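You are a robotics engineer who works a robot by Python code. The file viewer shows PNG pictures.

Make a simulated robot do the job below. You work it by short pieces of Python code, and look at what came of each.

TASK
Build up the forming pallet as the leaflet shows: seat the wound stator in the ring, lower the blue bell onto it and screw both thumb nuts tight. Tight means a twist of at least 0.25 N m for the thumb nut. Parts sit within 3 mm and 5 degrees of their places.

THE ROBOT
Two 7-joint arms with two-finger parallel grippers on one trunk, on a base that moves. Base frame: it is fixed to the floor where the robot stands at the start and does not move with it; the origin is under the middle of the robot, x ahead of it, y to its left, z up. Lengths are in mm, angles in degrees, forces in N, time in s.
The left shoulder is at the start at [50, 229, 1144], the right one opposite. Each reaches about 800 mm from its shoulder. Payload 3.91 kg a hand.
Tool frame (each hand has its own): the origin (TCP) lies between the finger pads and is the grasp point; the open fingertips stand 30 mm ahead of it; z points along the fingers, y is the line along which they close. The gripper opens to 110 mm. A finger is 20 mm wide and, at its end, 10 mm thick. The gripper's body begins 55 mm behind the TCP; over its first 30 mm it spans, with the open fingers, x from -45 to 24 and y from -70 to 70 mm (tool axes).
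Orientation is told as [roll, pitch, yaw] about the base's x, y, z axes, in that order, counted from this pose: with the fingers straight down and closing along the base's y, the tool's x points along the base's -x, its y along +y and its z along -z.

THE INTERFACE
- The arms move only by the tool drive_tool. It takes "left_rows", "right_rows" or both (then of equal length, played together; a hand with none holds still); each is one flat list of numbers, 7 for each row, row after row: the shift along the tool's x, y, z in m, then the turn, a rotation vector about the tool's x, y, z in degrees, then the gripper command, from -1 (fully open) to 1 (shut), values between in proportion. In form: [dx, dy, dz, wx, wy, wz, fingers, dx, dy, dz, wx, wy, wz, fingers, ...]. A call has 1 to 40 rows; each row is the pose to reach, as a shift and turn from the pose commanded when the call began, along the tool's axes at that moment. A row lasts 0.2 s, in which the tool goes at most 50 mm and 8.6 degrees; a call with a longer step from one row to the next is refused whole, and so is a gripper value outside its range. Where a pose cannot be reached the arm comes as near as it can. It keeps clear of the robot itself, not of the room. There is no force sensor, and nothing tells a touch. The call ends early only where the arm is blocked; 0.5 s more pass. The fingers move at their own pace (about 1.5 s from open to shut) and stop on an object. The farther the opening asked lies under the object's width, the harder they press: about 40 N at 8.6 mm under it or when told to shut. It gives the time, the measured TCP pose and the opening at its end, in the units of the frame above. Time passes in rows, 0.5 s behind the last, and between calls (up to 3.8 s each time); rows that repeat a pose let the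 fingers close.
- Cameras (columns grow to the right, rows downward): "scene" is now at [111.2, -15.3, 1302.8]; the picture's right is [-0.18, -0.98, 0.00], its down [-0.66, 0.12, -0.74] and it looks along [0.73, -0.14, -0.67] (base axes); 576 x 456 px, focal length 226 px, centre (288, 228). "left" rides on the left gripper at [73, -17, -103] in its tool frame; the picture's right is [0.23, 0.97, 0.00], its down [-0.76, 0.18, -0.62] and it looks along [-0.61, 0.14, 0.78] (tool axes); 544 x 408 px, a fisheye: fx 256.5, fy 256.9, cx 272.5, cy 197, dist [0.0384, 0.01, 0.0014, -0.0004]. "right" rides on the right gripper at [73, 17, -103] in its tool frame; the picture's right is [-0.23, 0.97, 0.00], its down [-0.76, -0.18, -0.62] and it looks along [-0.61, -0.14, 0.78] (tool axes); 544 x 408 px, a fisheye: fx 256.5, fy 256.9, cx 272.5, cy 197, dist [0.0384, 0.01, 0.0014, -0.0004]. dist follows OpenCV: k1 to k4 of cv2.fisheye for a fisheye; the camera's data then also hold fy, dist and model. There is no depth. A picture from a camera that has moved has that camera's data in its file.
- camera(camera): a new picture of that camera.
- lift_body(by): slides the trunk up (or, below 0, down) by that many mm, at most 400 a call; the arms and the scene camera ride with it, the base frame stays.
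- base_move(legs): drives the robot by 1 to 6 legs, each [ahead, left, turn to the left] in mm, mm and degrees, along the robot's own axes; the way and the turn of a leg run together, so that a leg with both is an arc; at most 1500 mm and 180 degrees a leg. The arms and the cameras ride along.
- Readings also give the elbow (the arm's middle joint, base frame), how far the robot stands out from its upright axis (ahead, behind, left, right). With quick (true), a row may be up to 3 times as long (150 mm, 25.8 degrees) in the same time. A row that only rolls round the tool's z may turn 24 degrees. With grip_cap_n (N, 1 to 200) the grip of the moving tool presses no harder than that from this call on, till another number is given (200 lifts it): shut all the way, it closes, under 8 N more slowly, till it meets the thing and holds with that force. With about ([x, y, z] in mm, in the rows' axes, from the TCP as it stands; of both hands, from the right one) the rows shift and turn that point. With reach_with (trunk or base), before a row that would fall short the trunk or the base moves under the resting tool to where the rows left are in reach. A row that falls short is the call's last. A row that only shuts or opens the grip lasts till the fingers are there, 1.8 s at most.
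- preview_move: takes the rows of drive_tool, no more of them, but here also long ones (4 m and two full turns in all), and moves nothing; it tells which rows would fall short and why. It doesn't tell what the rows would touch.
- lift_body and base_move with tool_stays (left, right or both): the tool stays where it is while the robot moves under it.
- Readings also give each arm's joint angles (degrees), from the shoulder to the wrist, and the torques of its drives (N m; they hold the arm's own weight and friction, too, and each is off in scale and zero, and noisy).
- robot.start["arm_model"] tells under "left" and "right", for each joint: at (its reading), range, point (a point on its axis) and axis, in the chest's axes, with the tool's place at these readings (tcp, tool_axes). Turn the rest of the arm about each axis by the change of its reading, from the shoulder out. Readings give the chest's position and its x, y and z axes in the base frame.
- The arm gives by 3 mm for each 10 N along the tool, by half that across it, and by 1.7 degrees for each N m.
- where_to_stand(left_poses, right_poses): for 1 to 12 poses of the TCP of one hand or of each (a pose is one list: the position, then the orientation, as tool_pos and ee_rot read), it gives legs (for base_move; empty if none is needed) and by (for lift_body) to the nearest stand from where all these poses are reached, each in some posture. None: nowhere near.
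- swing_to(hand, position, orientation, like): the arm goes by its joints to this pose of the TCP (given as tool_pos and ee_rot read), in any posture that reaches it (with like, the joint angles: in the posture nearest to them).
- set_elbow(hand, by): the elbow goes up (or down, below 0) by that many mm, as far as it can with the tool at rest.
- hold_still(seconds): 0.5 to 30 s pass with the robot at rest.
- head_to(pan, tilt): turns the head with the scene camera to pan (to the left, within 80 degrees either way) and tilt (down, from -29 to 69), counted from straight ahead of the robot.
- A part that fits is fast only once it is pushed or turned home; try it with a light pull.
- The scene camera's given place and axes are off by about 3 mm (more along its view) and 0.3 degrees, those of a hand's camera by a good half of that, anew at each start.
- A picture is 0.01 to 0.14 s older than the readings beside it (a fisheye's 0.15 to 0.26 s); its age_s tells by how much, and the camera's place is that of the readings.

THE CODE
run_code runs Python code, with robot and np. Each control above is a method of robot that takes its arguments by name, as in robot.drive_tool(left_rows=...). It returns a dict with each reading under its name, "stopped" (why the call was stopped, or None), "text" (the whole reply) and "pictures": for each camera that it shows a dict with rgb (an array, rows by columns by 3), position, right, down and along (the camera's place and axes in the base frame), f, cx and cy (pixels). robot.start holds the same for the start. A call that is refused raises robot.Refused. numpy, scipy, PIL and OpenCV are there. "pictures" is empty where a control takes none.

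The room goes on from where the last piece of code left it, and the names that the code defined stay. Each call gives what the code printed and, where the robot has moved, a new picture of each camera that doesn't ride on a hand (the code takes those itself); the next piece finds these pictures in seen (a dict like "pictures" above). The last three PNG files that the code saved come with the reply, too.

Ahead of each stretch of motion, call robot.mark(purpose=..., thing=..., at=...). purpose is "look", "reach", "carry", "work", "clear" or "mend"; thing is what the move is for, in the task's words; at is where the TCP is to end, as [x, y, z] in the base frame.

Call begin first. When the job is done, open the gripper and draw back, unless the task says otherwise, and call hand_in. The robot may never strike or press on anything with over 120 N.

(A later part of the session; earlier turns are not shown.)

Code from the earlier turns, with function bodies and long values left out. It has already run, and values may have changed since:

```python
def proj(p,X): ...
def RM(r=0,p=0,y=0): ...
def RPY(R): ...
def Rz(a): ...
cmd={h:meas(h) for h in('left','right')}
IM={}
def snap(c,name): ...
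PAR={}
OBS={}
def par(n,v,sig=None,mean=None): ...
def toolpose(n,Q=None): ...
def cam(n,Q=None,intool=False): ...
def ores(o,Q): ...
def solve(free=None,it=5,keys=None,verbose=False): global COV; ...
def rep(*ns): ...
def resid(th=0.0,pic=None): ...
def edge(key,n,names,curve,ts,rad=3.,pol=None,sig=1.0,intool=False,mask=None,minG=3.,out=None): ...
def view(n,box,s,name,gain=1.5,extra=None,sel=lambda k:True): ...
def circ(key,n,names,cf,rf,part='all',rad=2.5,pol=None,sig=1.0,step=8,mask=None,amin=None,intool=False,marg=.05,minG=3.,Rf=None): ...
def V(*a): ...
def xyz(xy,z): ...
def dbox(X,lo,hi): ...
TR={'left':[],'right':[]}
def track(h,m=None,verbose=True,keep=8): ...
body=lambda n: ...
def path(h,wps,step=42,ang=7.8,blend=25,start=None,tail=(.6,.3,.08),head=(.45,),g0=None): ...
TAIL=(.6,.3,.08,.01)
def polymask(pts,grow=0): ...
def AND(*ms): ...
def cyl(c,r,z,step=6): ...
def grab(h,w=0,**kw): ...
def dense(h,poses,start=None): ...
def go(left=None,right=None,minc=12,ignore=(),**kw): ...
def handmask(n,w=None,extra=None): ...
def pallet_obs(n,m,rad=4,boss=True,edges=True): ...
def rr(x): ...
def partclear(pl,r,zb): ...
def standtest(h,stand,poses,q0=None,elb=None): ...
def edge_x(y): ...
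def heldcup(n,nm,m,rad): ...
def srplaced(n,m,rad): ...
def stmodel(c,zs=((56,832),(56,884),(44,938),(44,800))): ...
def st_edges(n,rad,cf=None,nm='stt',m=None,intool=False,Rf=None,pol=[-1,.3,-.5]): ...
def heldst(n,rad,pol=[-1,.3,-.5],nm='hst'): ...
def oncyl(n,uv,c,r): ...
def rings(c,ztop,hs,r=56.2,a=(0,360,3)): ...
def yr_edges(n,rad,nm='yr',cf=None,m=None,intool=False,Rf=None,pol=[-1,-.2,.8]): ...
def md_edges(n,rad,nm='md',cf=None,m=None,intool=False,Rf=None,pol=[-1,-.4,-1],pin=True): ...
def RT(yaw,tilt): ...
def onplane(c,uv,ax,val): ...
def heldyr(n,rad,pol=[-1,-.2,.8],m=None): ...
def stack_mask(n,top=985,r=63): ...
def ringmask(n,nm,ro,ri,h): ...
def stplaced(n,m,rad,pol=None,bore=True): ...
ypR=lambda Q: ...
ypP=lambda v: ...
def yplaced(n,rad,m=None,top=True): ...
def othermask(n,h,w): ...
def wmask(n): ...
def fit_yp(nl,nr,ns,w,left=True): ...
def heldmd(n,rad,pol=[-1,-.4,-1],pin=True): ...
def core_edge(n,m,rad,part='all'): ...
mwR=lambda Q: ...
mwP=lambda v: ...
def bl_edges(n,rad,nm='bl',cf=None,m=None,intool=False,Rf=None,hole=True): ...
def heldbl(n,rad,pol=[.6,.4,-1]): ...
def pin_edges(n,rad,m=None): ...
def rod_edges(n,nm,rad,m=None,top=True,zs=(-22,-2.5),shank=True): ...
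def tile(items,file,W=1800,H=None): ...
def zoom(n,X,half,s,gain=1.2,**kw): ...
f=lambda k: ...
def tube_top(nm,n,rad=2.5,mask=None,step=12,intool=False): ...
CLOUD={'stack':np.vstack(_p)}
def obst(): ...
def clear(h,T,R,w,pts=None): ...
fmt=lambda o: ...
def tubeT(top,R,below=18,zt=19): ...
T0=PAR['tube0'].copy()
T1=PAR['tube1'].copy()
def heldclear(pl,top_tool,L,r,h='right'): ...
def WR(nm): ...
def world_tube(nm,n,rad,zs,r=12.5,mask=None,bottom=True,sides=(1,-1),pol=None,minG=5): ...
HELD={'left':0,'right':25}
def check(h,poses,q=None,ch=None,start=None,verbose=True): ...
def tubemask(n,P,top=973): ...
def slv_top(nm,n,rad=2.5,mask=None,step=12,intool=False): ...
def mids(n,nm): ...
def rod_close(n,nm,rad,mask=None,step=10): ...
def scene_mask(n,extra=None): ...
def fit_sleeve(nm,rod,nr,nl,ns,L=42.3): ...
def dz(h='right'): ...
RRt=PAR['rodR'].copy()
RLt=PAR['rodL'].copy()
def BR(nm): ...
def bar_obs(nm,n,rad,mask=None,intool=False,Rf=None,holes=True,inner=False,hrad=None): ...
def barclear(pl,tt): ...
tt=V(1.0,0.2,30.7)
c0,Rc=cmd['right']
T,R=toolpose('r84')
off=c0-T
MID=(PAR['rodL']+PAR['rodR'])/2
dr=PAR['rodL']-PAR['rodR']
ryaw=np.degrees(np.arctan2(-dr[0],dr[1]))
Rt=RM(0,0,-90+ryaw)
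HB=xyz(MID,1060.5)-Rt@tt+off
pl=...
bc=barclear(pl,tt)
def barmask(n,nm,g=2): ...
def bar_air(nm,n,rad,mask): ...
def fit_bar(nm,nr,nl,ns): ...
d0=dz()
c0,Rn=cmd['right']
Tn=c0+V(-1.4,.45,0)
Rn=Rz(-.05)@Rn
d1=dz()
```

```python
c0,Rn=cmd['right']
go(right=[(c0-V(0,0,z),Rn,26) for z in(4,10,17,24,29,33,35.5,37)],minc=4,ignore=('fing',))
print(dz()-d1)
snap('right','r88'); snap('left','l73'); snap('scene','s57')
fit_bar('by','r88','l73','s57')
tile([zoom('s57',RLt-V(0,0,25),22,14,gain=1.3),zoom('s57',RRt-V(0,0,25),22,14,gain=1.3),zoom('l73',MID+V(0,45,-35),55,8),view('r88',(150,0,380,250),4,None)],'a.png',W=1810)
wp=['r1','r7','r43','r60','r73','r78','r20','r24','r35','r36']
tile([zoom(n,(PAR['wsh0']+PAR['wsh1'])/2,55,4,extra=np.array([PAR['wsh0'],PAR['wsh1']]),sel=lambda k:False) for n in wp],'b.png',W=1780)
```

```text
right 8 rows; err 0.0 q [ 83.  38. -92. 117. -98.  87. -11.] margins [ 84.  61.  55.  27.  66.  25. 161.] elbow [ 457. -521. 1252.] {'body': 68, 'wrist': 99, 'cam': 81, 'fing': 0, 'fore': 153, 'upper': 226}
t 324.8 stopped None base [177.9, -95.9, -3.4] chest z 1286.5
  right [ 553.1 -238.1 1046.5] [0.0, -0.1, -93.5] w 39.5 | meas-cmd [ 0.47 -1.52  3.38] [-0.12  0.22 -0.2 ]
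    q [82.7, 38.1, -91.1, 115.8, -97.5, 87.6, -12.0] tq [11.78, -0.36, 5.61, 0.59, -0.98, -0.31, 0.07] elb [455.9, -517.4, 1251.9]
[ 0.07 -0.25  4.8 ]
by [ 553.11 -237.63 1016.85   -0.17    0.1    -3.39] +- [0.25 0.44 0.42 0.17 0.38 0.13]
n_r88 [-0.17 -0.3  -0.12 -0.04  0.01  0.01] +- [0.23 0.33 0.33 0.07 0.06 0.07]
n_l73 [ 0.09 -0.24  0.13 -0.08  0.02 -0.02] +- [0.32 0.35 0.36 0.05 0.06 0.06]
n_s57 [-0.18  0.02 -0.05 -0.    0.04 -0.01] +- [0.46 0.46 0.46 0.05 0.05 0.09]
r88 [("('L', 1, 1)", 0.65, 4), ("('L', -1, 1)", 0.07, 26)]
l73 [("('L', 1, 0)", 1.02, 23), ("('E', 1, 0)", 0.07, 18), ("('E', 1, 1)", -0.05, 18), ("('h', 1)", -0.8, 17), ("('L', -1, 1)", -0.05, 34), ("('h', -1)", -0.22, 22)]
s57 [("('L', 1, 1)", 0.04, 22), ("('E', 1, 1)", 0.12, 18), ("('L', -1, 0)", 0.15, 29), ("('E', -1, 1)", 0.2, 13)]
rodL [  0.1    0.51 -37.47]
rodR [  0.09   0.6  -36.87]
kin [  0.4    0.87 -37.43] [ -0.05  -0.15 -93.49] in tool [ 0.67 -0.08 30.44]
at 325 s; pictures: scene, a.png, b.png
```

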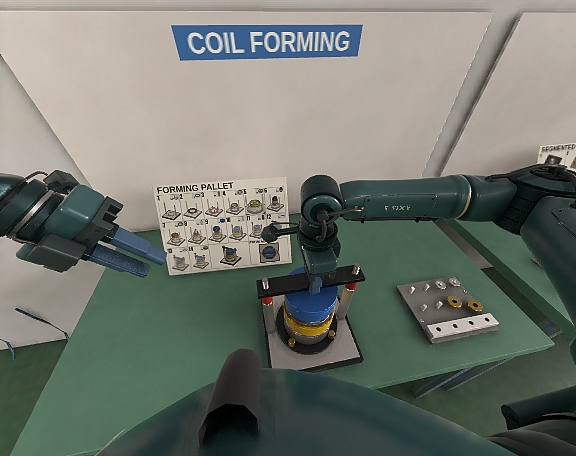

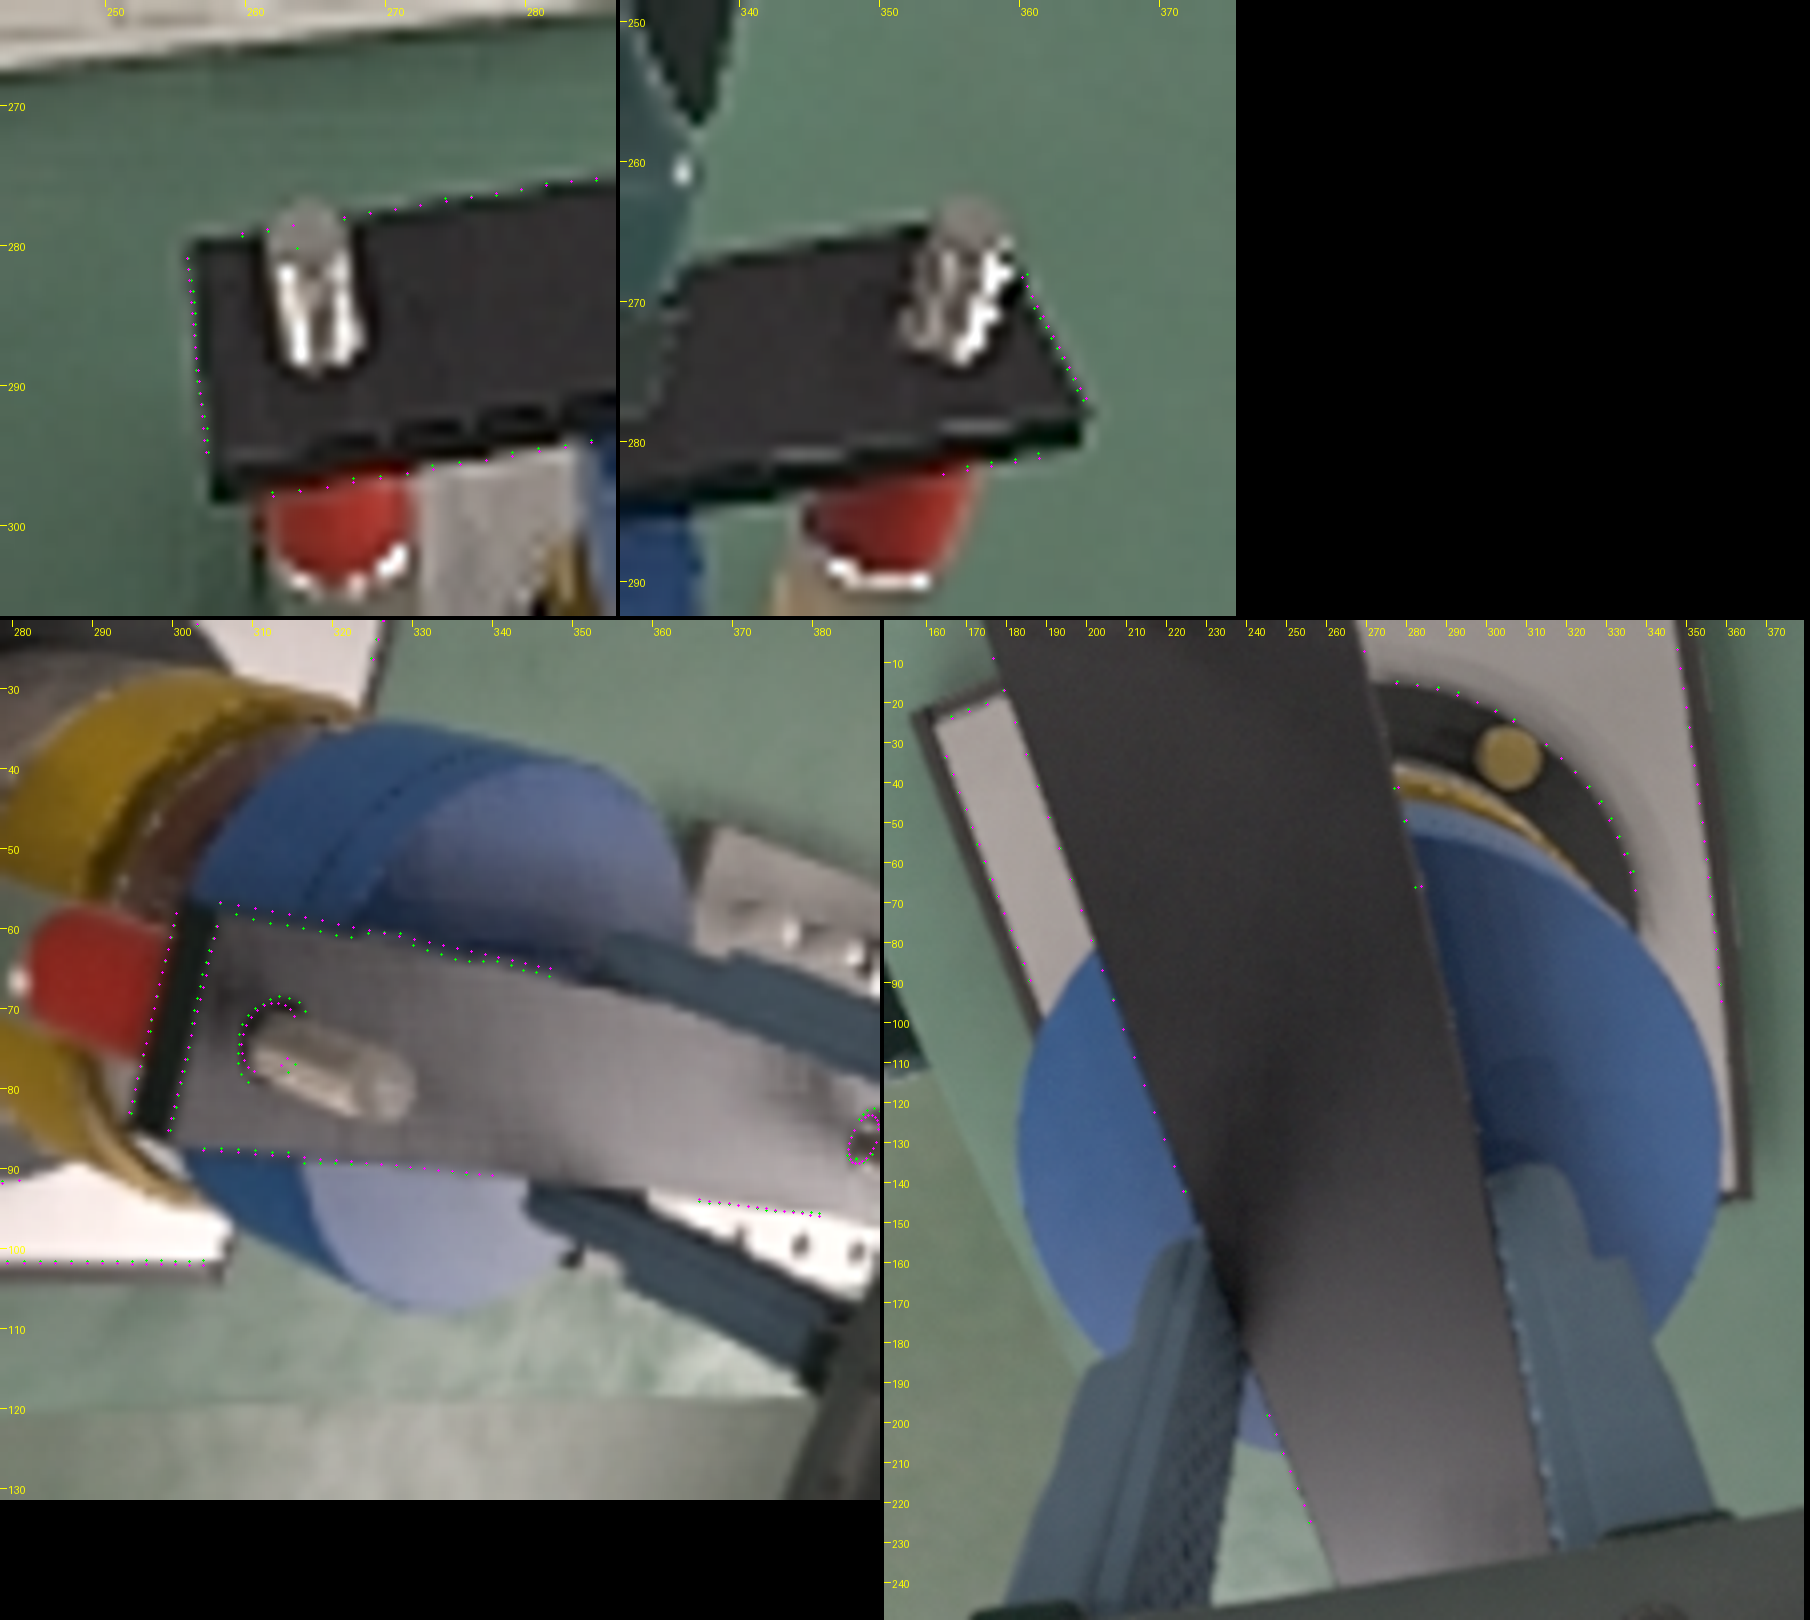

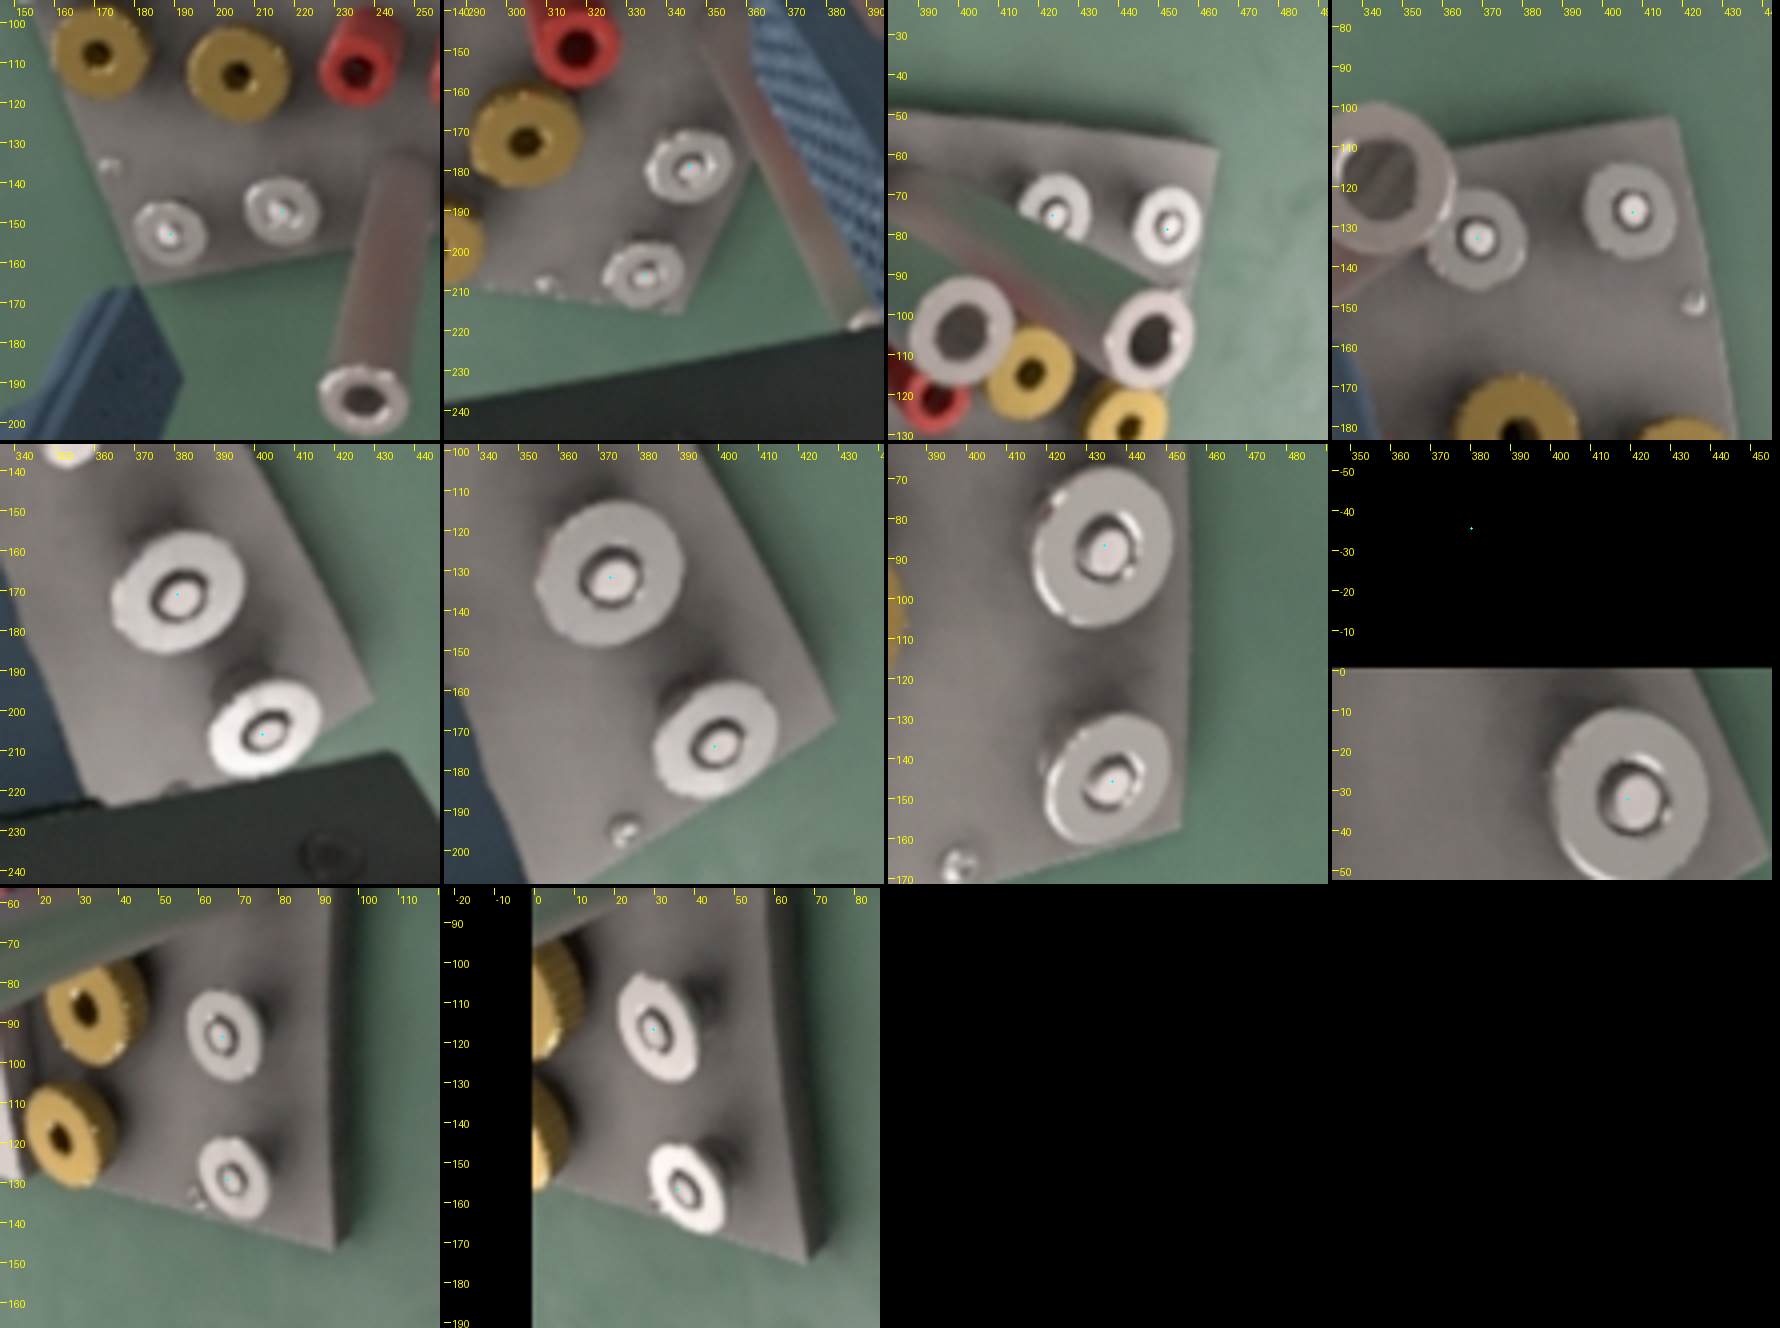

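```python
par('wd',[15,6.6,3],[1,1,1.5]); par('nd',[18,5,14],[2,2,4])
for k in [k for k in OBS if k[0] in('wsh0','wsh1','nut0','nut1')]: OBS.pop(k)
for k in('wsh0','wsh1','nut0','nut1'): par(k,PAR[k],[3,3,3])
def wsh_obs(nm,n,rad,mask=None,step=10):
    circ((nm,'o'),n,[nm,'wd'],lambda Q:Q[nm][:3],lambda Q:Q['wd'][0],'all',rad,pol=[-1,-1,-1],mask=mask,step=step,minG=8)
    circ((nm,'i'),n,[nm,'wd'],lambda Q:Q[nm][:3],lambda Q:Q['wd'][1],'all',min(rad,1.5),pol=[1,1,1],mask=mask,step=step*2,minG=8,sig=1.5)
def nut_obs(nm,n,rad,mask=None,step=10):
    y=[-1,-.6,1]
    circ((nm,'o'),n,[nm,'nd'],lambda Q:Q[nm][:3]-V(0,0,.4),lambda Q:Q['nd'][0],'away',rad,pol=y,mask=mask,step=step,minG=5)
    circ((nm,'i'),n,[nm,'nd'],lambda Q:Q[nm][:3]-V(0,0,.5),lambda Q:Q['nd'][1],'all',min(rad,2),pol=[1,1,.5],mask=mask,step=step*2,minG=8)
    circ((nm,'b'),n,[nm,'nd'],lambda Q:Q[nm][:3]-V(0,0,Q['nd'][2]),lambda Q:Q['nd'][0],'toward',rad,pol=y,mask=mask,step=step,minG=4,marg=.2)
wp=['r1','r7','r60','r73','r78','r20','r24','r35','r43']
def tmask(n):
    i=int(n[1:]); ms=[handmask(n)]
    if i<=60: ms+=[polymask(proj(cam(n),np.vstack([cyl(P,13,z,20) for z in(811,880,961)])),1) for P in(T0,T1)] if n not in('r20','r24') else []
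    return AND(*ms)
for rad in(2.5,2,2):
    for n in wp:
        m=tmask(n)
        for k in('wsh0','wsh1'): wsh_obs(k,n,rad,m)
        if n not in('r73',):
            for k in('nut0','nut1'): nut_obs(k,n,rad,m)
    solve(['wsh0','wsh1','nut0','nut1','wd','nd']+['n_'+n for n in wp])
rep('wsh0','wsh1','wd','nut0','nut1','nd')
tile([zoom(n,(PAR['nut0']+PAR['nut1'])/2,62,5,sel=lambda k:'nut' in str(k[0]),gain=1.5) for n in ['r7','r60','r20','r24','r35','r36']],'a.png',W=1880)
tile([zoom(n,PAR[k],26,12,sel=lambda k:'wsh' in str(k[0]),gain=1.0) for n,k in [('r20','wsh0'),('r20','wsh1'),('r24','wsh1'),('r78','wsh0'),('r36','wsh0'),('r7','wsh0')]],'b.png',W=1890)
```

```text
wsh0 [ 564.41 -685.35  826.72] +- [0.13 0.21 0.33]
wsh1 [ 561.29 -735.03  827.  ] +- [0.14 0.25 0.33]
wd [14.92  6.78  3.  ] +- [0.06 0.12 1.5 ]
nut0 [ 504.64 -681.8   828.49] +- [0.13 0.19 0.38]
nut1 [ 479.67 -731.31  828.46] +- [0.15 0.29 0.45]
nd [18.53  6.06 10.92] +- [0.1  0.08 0.51]
at 325 s; pictures: a.png, b.png
```

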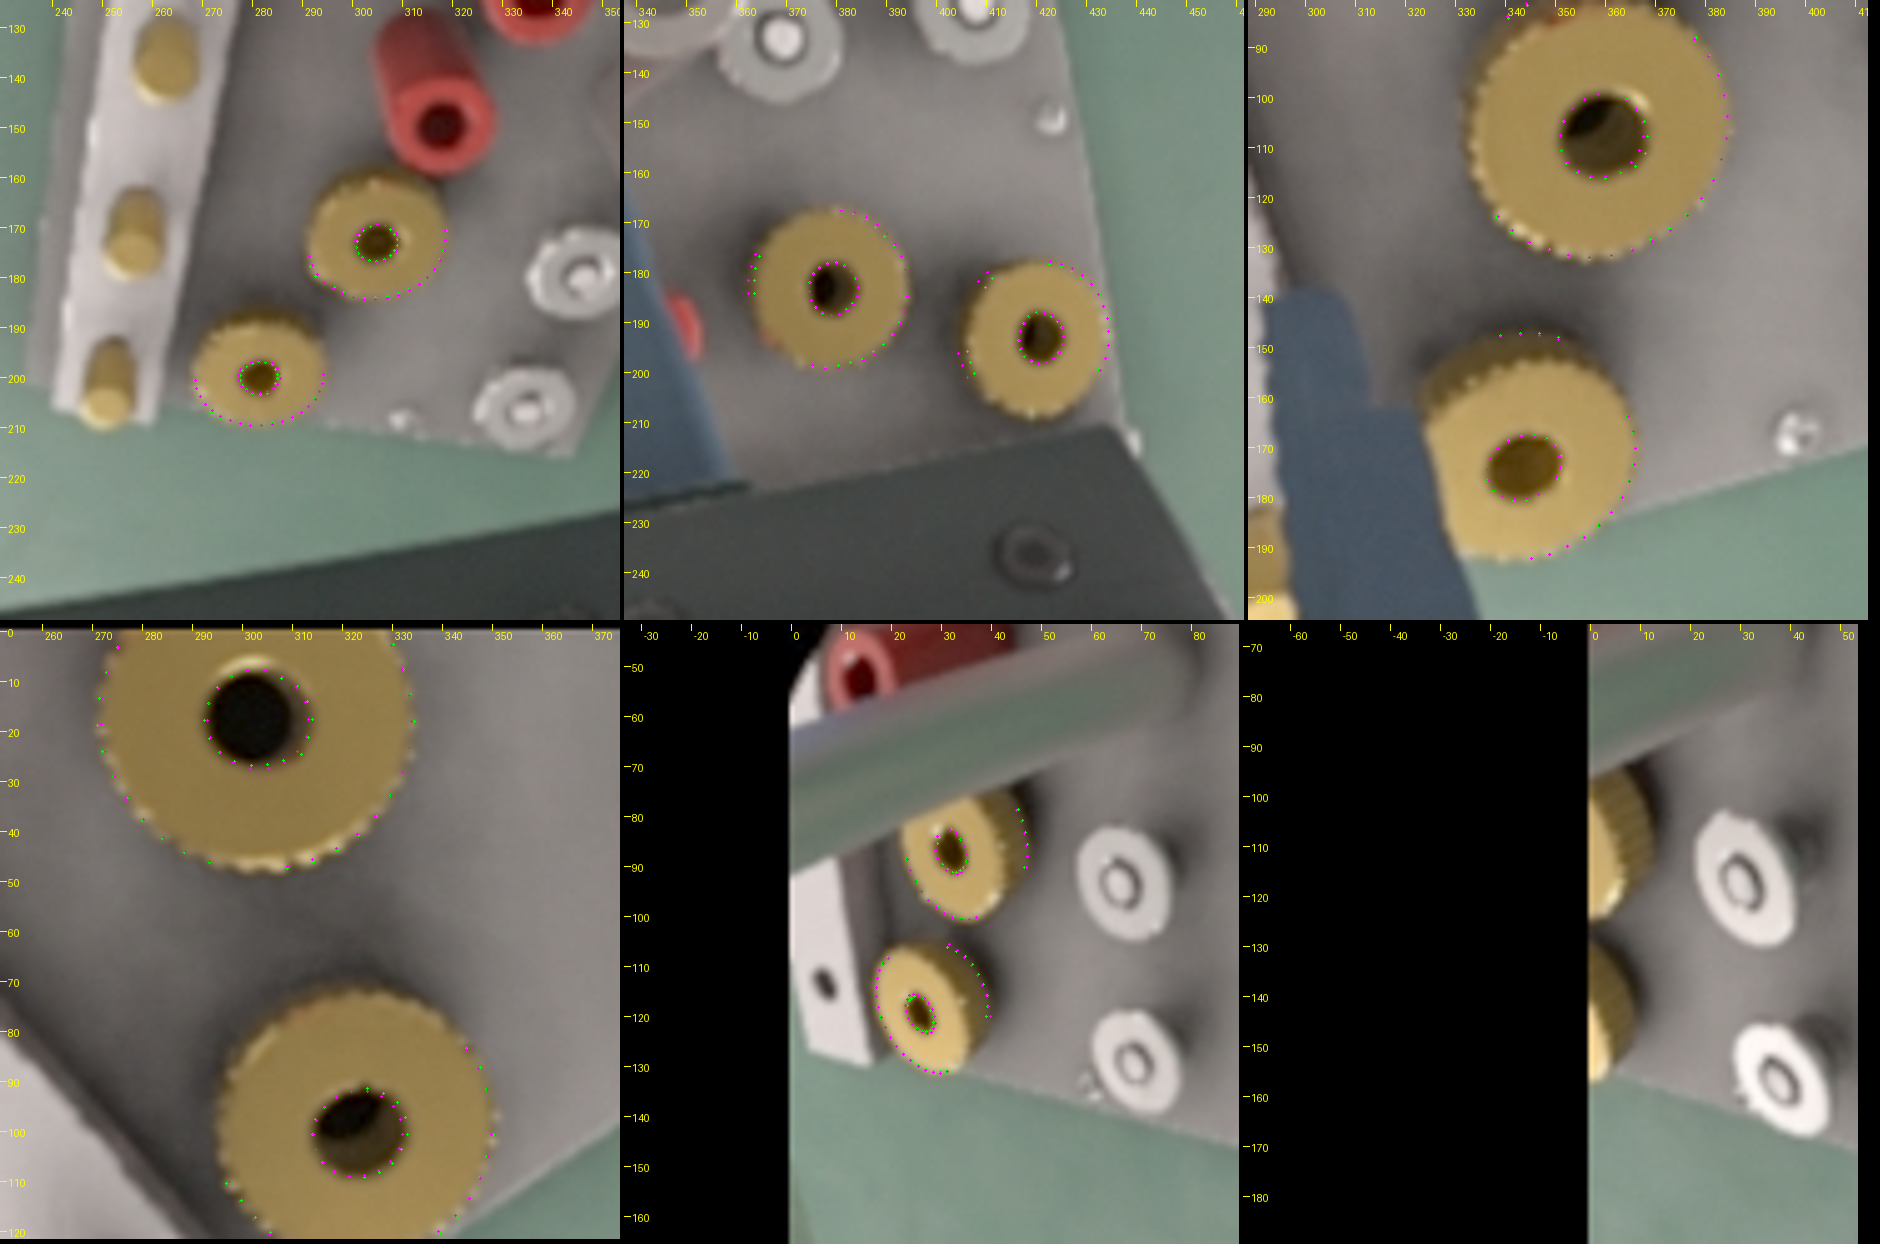

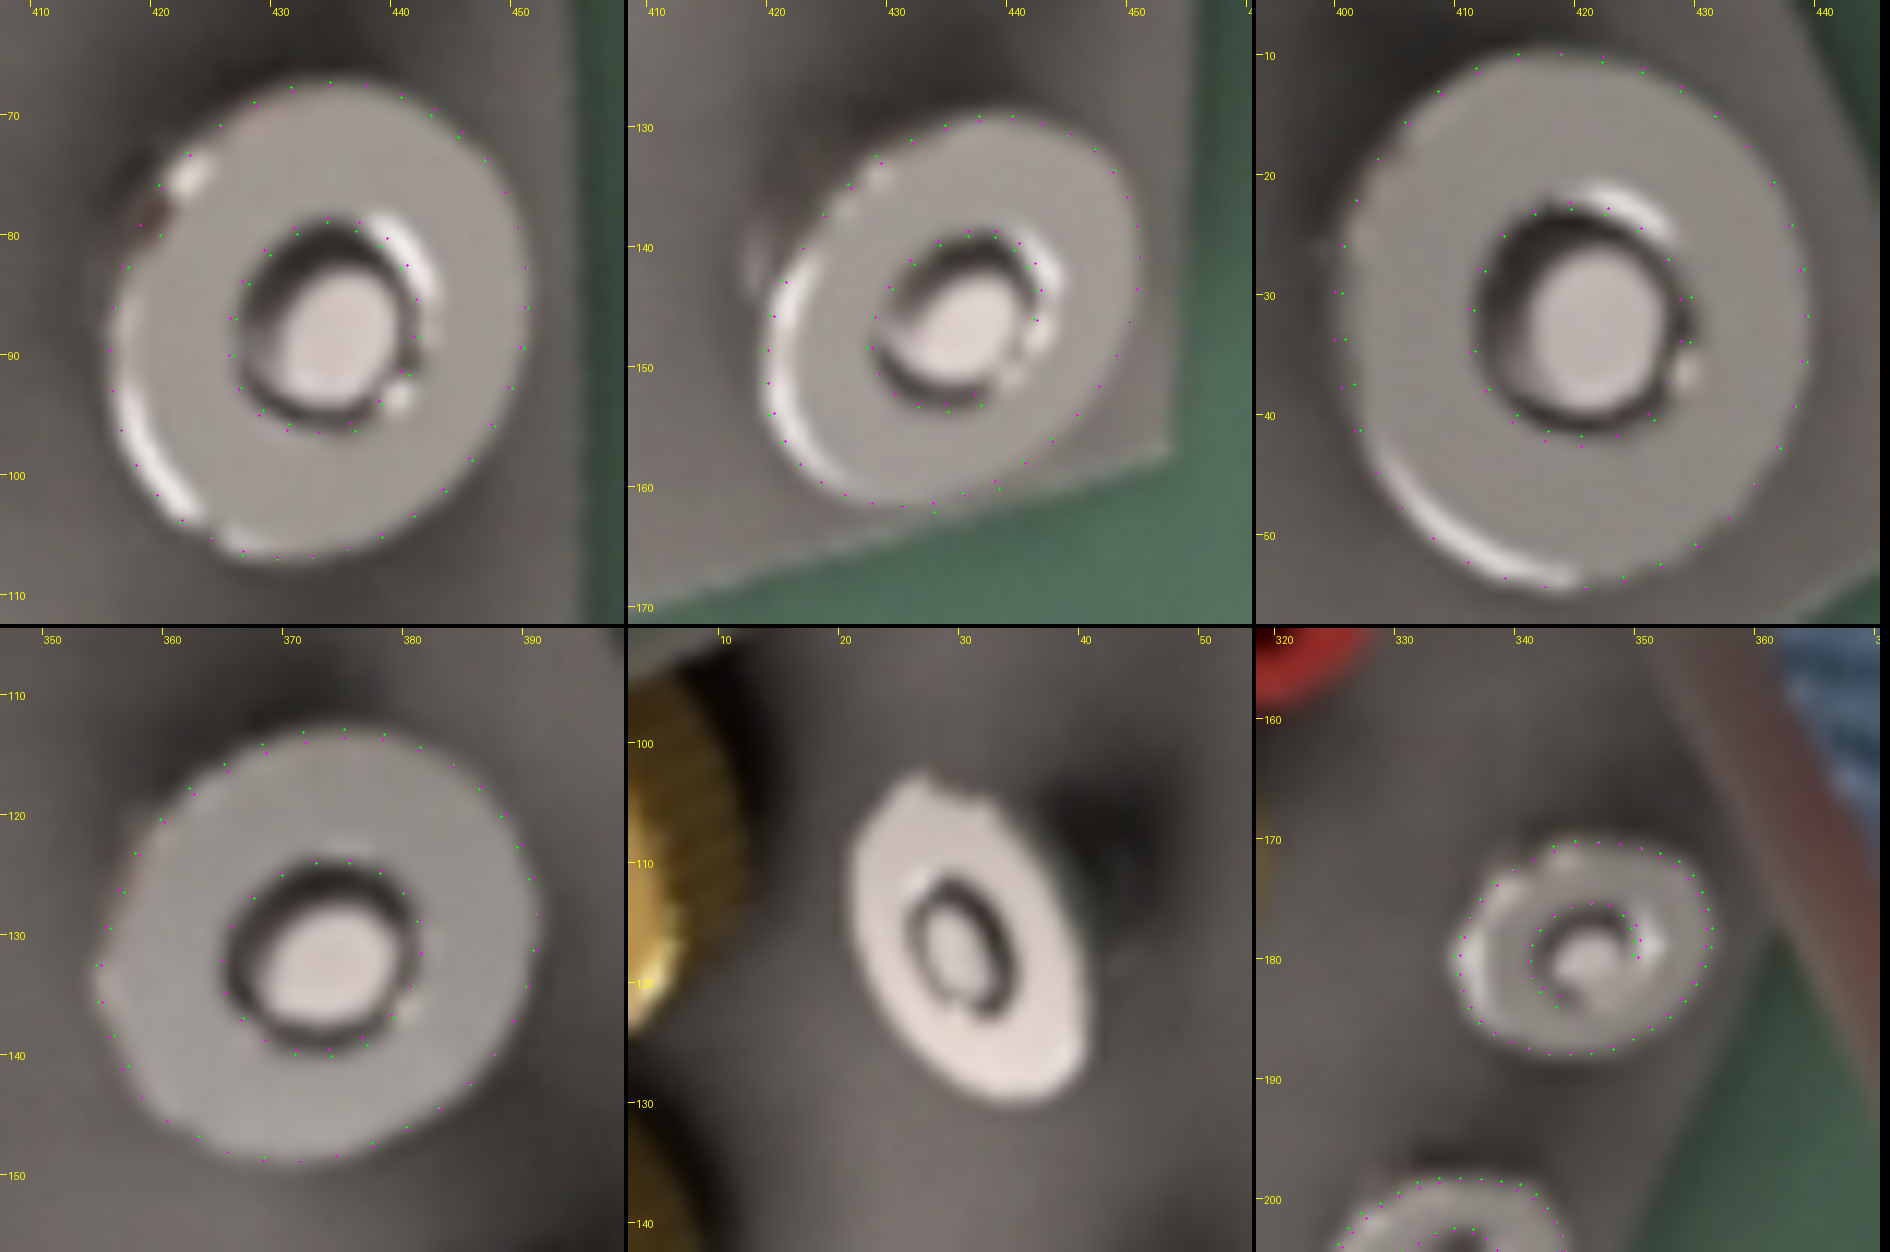

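```python
c0,Rn=cmd['right']; a=c0+V(0,0,4.2); W0=PAR['wsh0'].copy(); RW=RM(0,0,-93.5); GW=xyz(W0,851.5)
_b=np.array([[x,y,5] for x in np.linspace(-15,15,7) for y in np.linspace(-113,113,46)])@Rz(ryaw).T+xyz(MID,1016.8); CLOUD['bar']=_b; HELD['right']=0
plS=path('right',[(xyz(a,1090),Rn,52,30),(V(553,-300,1112),RW,48),(V(556,-400,1108),RW,44),(V(562,-600,1010),RW,44),(GW+V(0,10,70),RW,44),(GW+V(0,0,24),RW,44,25)],start=(a,Rn),g0=52,tail=TAIL,blend=20)
check('right',plS,start=(a,Rn)); print([min(clear('right',T,R,w).values()) for T,R,w in plS])
robot.mark(purpose='clear',thing='black bar',at=[553,-238,1090])
go(right=[(a,Rn,26),(a,Rn,52)],minc=2,ignore=('fing',))
robot.mark(purpose='reach',thing='washer',at=[float(v) for v in GW])
go(right=plS,minc=3)
TR['right']=[]; track('right')
n='r89'; snap('right',n); m=handmask(n)
for rad in(4,2):
    for k in('wsh0','wsh1'): wsh_obs(k,n,rad,m,step=8)
    for k in('nut0','nut1'): nut_obs(k,n,rad,m,step=8)
    solve(['n_'+n])
print('in tool',mids(n,'wsh0')); rep('n_'+n); resid(0,n)
view(n,(100,50,400,260),6,'a.png',gain=1.2); snap('left','l74'); snap('scene','s58')
```

```text
right 19 rows; err 0.0 q [ 63.  67. -96.  60. -83.  58. -98.] margins [81. 61. 51. 25. 67. 22. 74.] elbow [ 317. -615. 1222.] {'body': 76, 'wrist': 101, 'cam': 91, 'fing': 6, 'fore': 162, 'upper': 230}
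[9, 34, 49, 32, 30, 55, 82, 112, 126, 141, 163, 177, 193, 214, 222, 226, 228, 229, 229]
right 2 rows; err 0.0 q [ 83.  38. -91. 116. -98.  87. -12.] margins [ 87.  61.  56.  28.  66.  28. 160.] elbow [ 455. -521. 1253.] {'body': 71, 'wrist': 95, 'cam': 85, 'fing': -5, 'fore': 157, 'upper': 228}
t 325.8 stopped None base [178.0, -96.0, -3.4] chest z 1285.6
  right [ 555.4 -238.2 1047.1] [0.0, -0.1, -93.5] w 51.5 | meas-cmd [ 2.77 -1.62 -0.22] [-0.12  0.22 -0.2 ]
    q [82.8, 38.1, -91.1, 115.9, -97.5, 87.6, -11.9] tq [12.21, -0.63, 5.69, 1.43, 0.05, 0.11, -0.04] elb [455.9, -517.4, 1251.9]
right 19 rows; err 0.0 q [ 63.  67. -96.  61. -84.  58. -98.] margins [81. 61. 51. 24. 67. 22. 74.] elbow [ 317. -616. 1222.] {'body': 76, 'wrist': 101, 'cam': 91, 'fing': 6, 'fore': 162, 'upper': 229}
t 329.6 stopped None base [178.0, -96.0, -3.4] chest z 1282.5
  right [ 563.8 -686.9  874.6] [0.0, -0.1, -93.4] w 44.4 | meas-cmd [-0.61 -1.55 -0.9 ] [-0.1   0.01  0.1 ]
    q [63.6, 67.7, -96.2, 61.2, -83.7, 58.4, -97.7] tq [9.5, 5.07, 4.36, 0.33, -0.11, 0.02, 0.05] elb [316.6, -618.8, 1222.0]
track right [-0.83 -0.98 -0.21 -0.12  0.08  0.1 ] resid [-0. -0. -0.] [ 0. -0.  0.]
in tool [ 1.36  0.73 48.77]
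n_r89 [ 0.1  -0.13  0.03  0.01  0.    0.02] +- [0.15 0.18 0.26 0.08 0.08 0.07]
(('wsh0', 'o'), 'r89') rms 0.39 med 0.03 n 45
(('wsh0', 'i'), 'r89') rms 0.55 med 0.11 n 23
(('wsh1', 'o'), 'r89') rms 0.54 med 0.31 n 45
(('wsh1', 'i'), 'r89') rms 0.56 med -0.11 n 23
(('nut0', 'o'), 'r89') rms 0.24 med 0.14 n 15
(('nut0', 'i'), 'r89') rms 0.53 med -0.45 n 23
(('nut1', 'o'), 'r89') rms 0.08 med 0.04 n 7
at 330 s; pictures: scene, a.png
```

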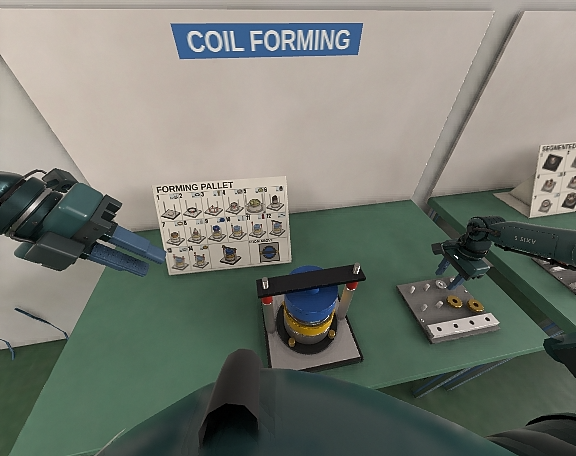

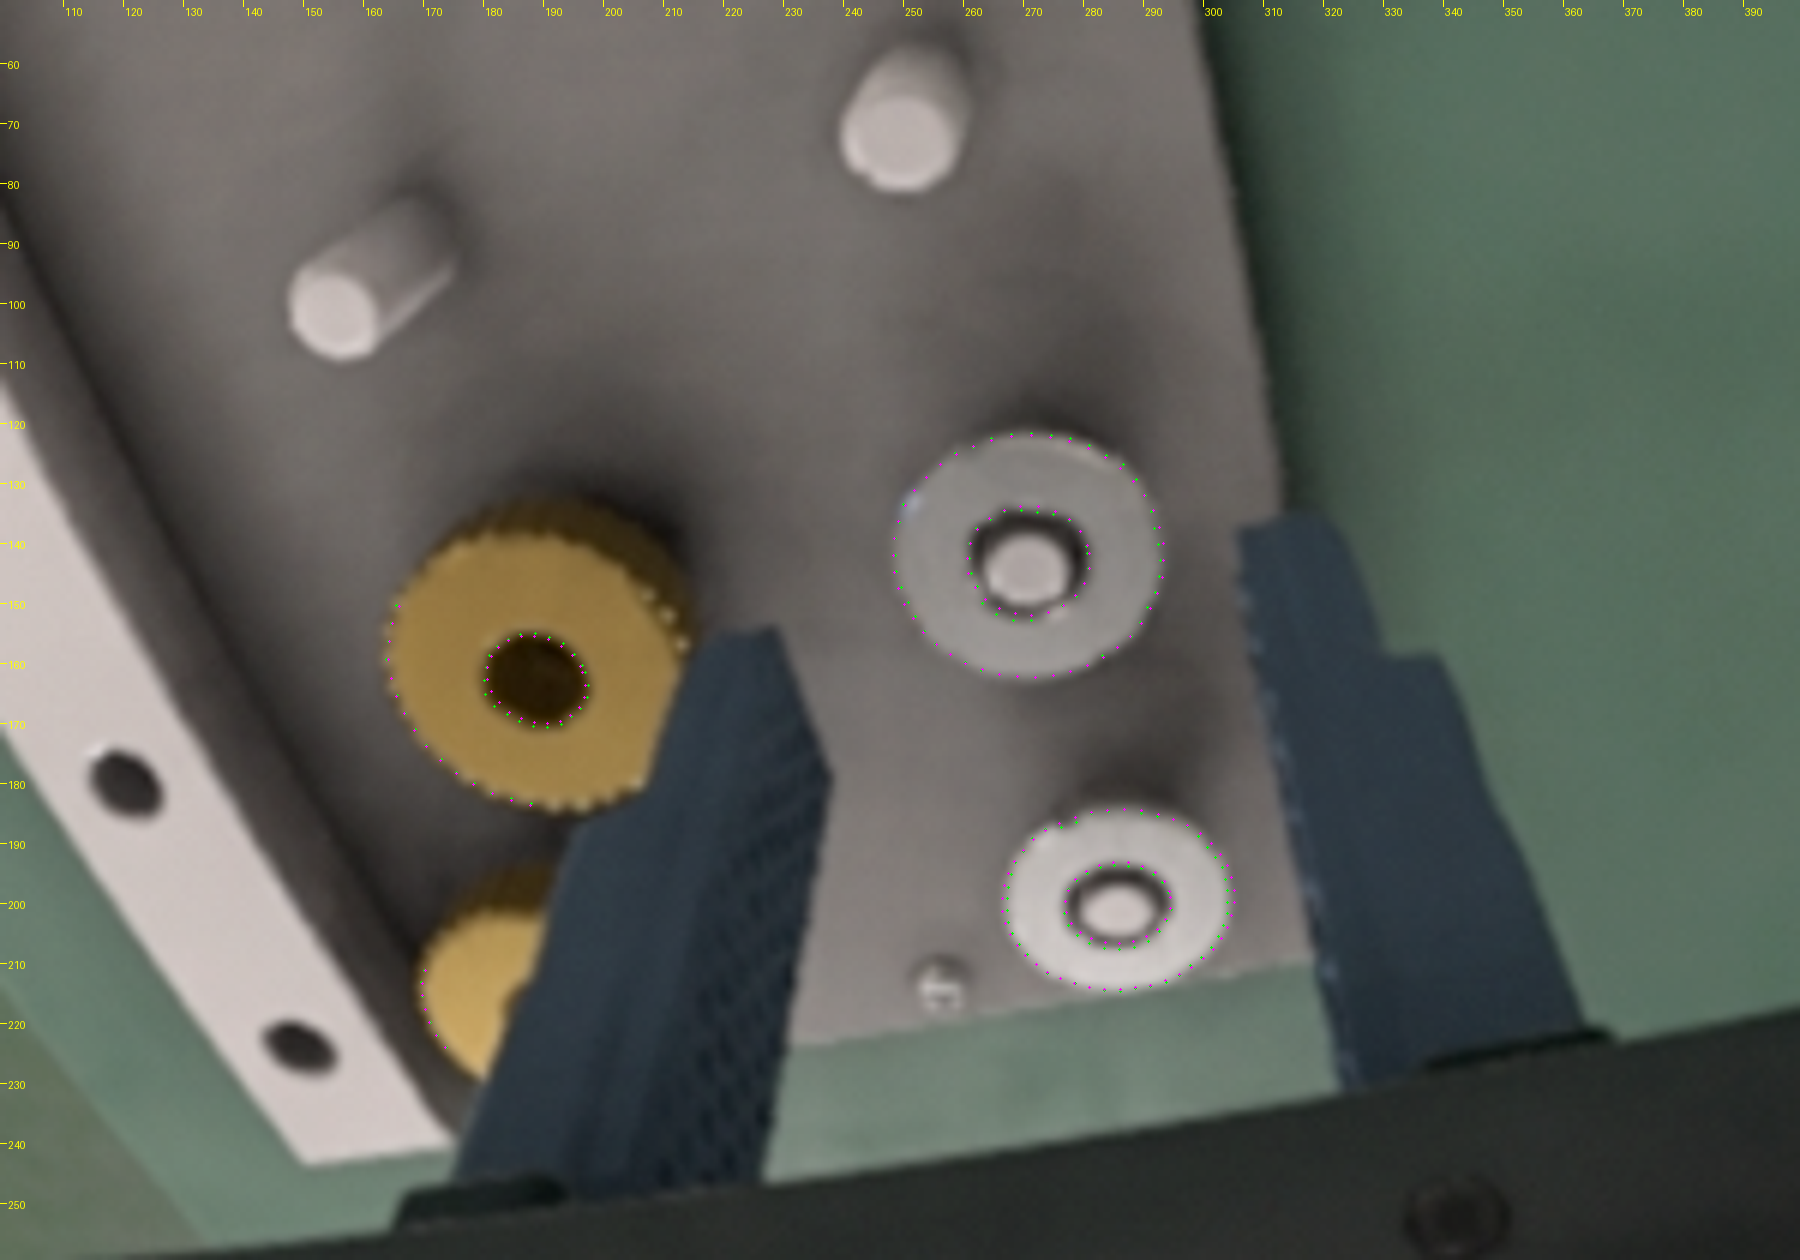

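```python
T,R=toolpose('r89'); off=cmd['right'][0]-T; Rc=RW@R.T@cmd['right'][1]
GW=xyz(W0,851.3)+off
go(right=path('right',[(GW,Rc,38,12)],tail=TAIL))
n='r90'; snap('right',n); m=handmask(n)
for rad in(4,2):
    for k in('wsh0','wsh1'): wsh_obs(k,n,rad,m,step=8)
    nut_obs('nut0',n,rad,m,step=8); solve(['n_'+n])
x=mids(n,'wsh0'); print('in tool',x,RPY(toolpose(n)[1])); resid(0,n)
ims=[view(n,(200,100,340,240),6,None,gain=1.2)]
if abs(x[1])<1.4 and abs(x[0])<2.2 and 23<x[2]<26:
    w=grab('right',23); HELD['right']=29; snap('right','r91'); ims.append(view('r91',(200,100,340,240),6,None,gain=1.2))
tile(ims,'a.png')
```

```text
right 6 rows; err 0.0 q [ 61.  65. -96.  57. -82.  56. -99.] margins [107.  80.  51.  55.  81.  57.  73.] elbow [ 325. -610. 1207.] {'body': 304, 'wrist': 282, 'cam': 230, 'fing': 323, 'fore': 284, 'upper': 302}
t 330.9 stopped None base [178.0, -96.0, -3.4] chest z 1282.5
  right [ 565.  -684.2  849.6] [-0.2, -0.1, -93.9] w 39.1 | meas-cmd [ 0.68  0.92 -1.5 ] [-0.08  0.22 -0.39]
    q [60.5, 64.6, -96.1, 56.9, -82.1, 55.8, -98.9] tq [10.03, 5.75, 4.13, 0.34, -0.11, 0.09, 0.03] elb [329.5, -609.1, 1207.8]
in tool [-0.15  0.32 23.84] [ -0.22  -0.07 -93.82]
(('wsh0', 'o'), 'r90') rms 0.88 med 0.51 n 45
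(('wsh0', 'i'), 'r90') rms 0.37 med -0.00 n 23
(('wsh1', 'o'), 'r90') rms 0.58 med 0.47 n 20
(('wsh1', 'i'), 'r90') rms 0.16 med 0.08 n 8
(('nut0', 'o'), 'r90') rms 0.28 med 0.26 n 16
(('nut0', 'i'), 'r90') rms 0.66 med -0.59 n 23
t 331.7 stopped None base [178.0, -96.0, -3.4] chest z 1282.5
  right [ 564.9 -684.2  849.6] [-0.2, -0.1, -93.9] w 27.9 | meas-cmd [ 0.58  0.92 -1.5 ] [-0.08  0.22 -0.39]
    q [60.5, 64.6, -96.1, 56.9, -82.1, 55.8, -98.9] tq [9.81, 5.46, 3.84, 0.06, -0.08, 0.1, -0.04] elb [329.5, -609.1, 1207.8]
at 332 s; pictures: scene, a.png
```

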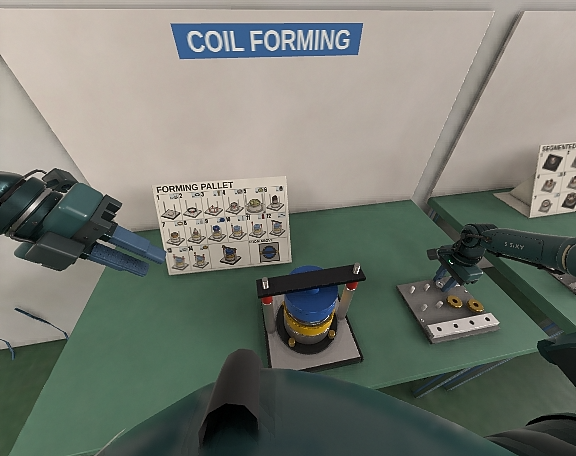

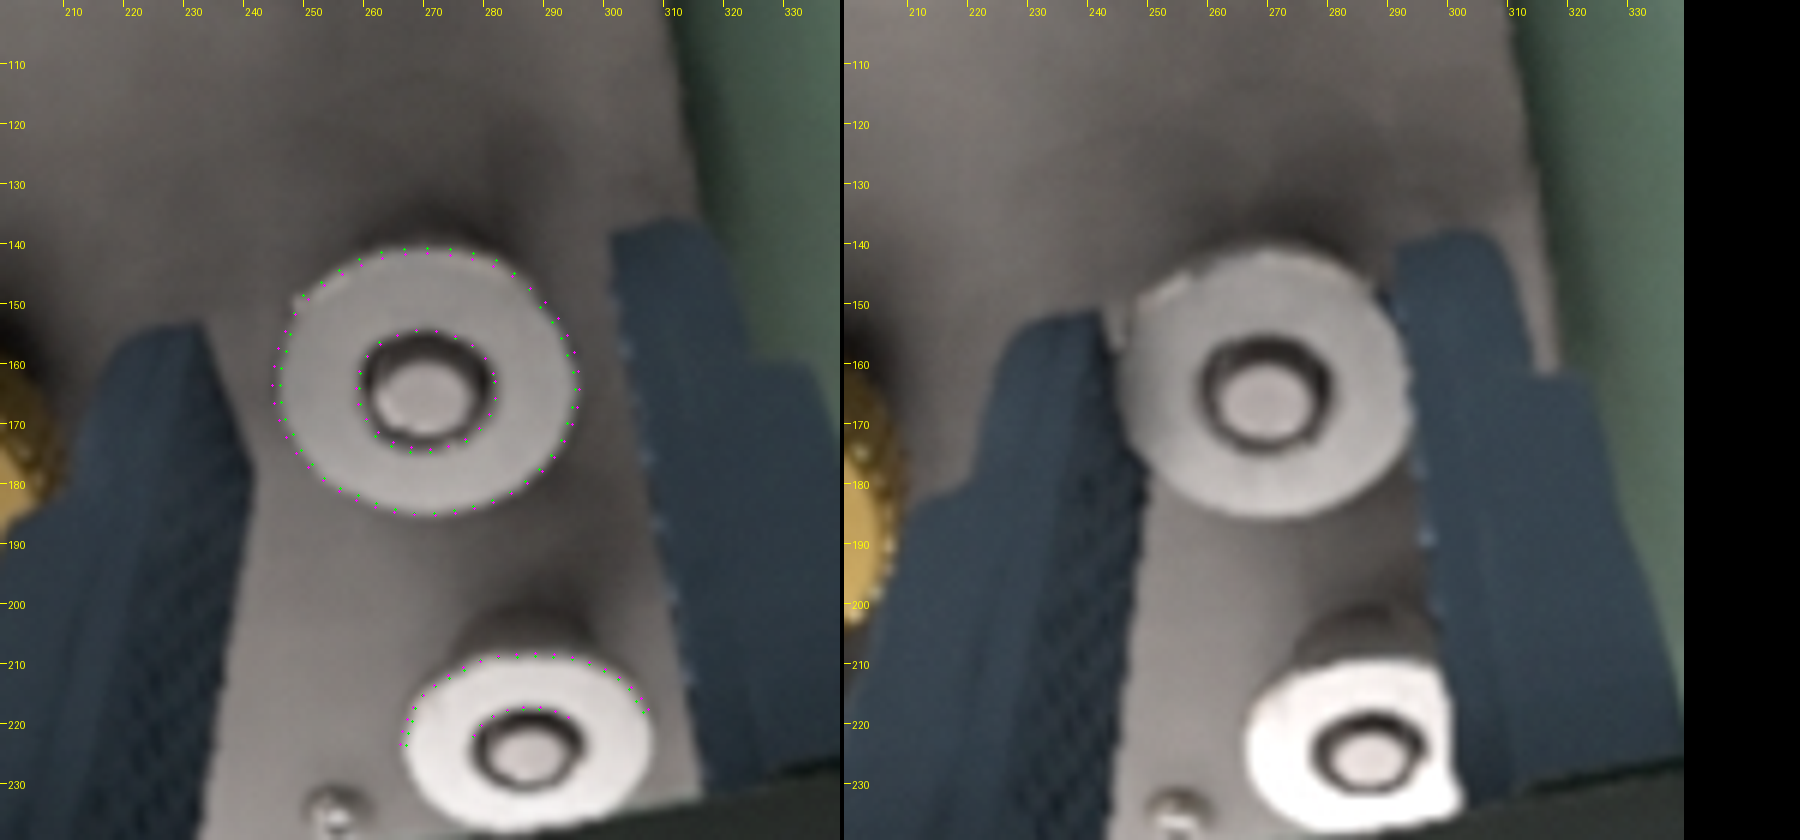

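```python
tt=V(-.3,0,23.8); c0,Rc=cmd['right']; off=c0-toolpose('r90')[0]
HW=xyz(RLt,1054+4.5+3.5)-RW@tt+off
pl=path('right',[(c0+V(0,0,8),Rc,23,10),(c0+V(0,0,50),Rc,23,30),(V(562,-500,1075),Rc,23),(V(560,-390,1112),Rc,23),(V(558,-200,1112),Rc,23),(HW+V(0,-8,10),Rc,23),(HW,Rc,23,14)],tail=TAIL,blend=40)
hc=heldclear(pl,tt,4,15); print(hc); assert hc.min()>=3
robot.mark(purpose='carry',thing='washer',at=[559,-138,1057])
go(right=pl,minc=6)
snap('right','r92'); snap('left','l75'); snap('scene','s59')
tile([zoom('s59',RLt,22,20,gain=1),zoom('l75',RLt,30,15,gain=1),view('r92',(190,70,350,230),6,None,gain=1.1)],'a.png')
```

```text
[320 320 320 319 317 316 309 303 297 291 285 279 273 267 261 255 249 242 236 230 224 217 210 203 196 189 182 176 169 163 157 150 144 138 132 126 119 113 107
 101  94  88  83  78  72  65  59  53  47  42  37  33  31  30  30  30  30  31  33  36  41  46  52  57  57  57  57  57  57  57  56  55  48  41  34  27  21  16
  13   8   5   4   4]
right 22 rows; err 0.0 q [ 88.  20. -89. 107. -92.  91.  -3.] margins [80. 43. 51. 26. 70. 21. 73.] elbow [ 505. -434. 1271.] {'body': 86, 'wrist': 106, 'cam': 132, 'fing': 10, 'fore': 187, 'upper': 185}
t 336.2 stopped None base [178.0, -96.0, -3.4] chest z 1282.6
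  right [ 561.  -138.8 1087.4] [0.0, 0.2, -93.9] w 27.9 | meas-cmd [ 1.94 -0.83  1.06] [ 0.21 -0.   -0.39]
    q [88.2, 20.0, -89.3, 106.4, -91.6, 90.4, -3.1] tq [12.6, -0.81, 5.95, 1.49, -0.1, 0.02, 0.01] elb [503.0, -438.3, 1271.9]
at 336 s; pictures: scene, a.png
```

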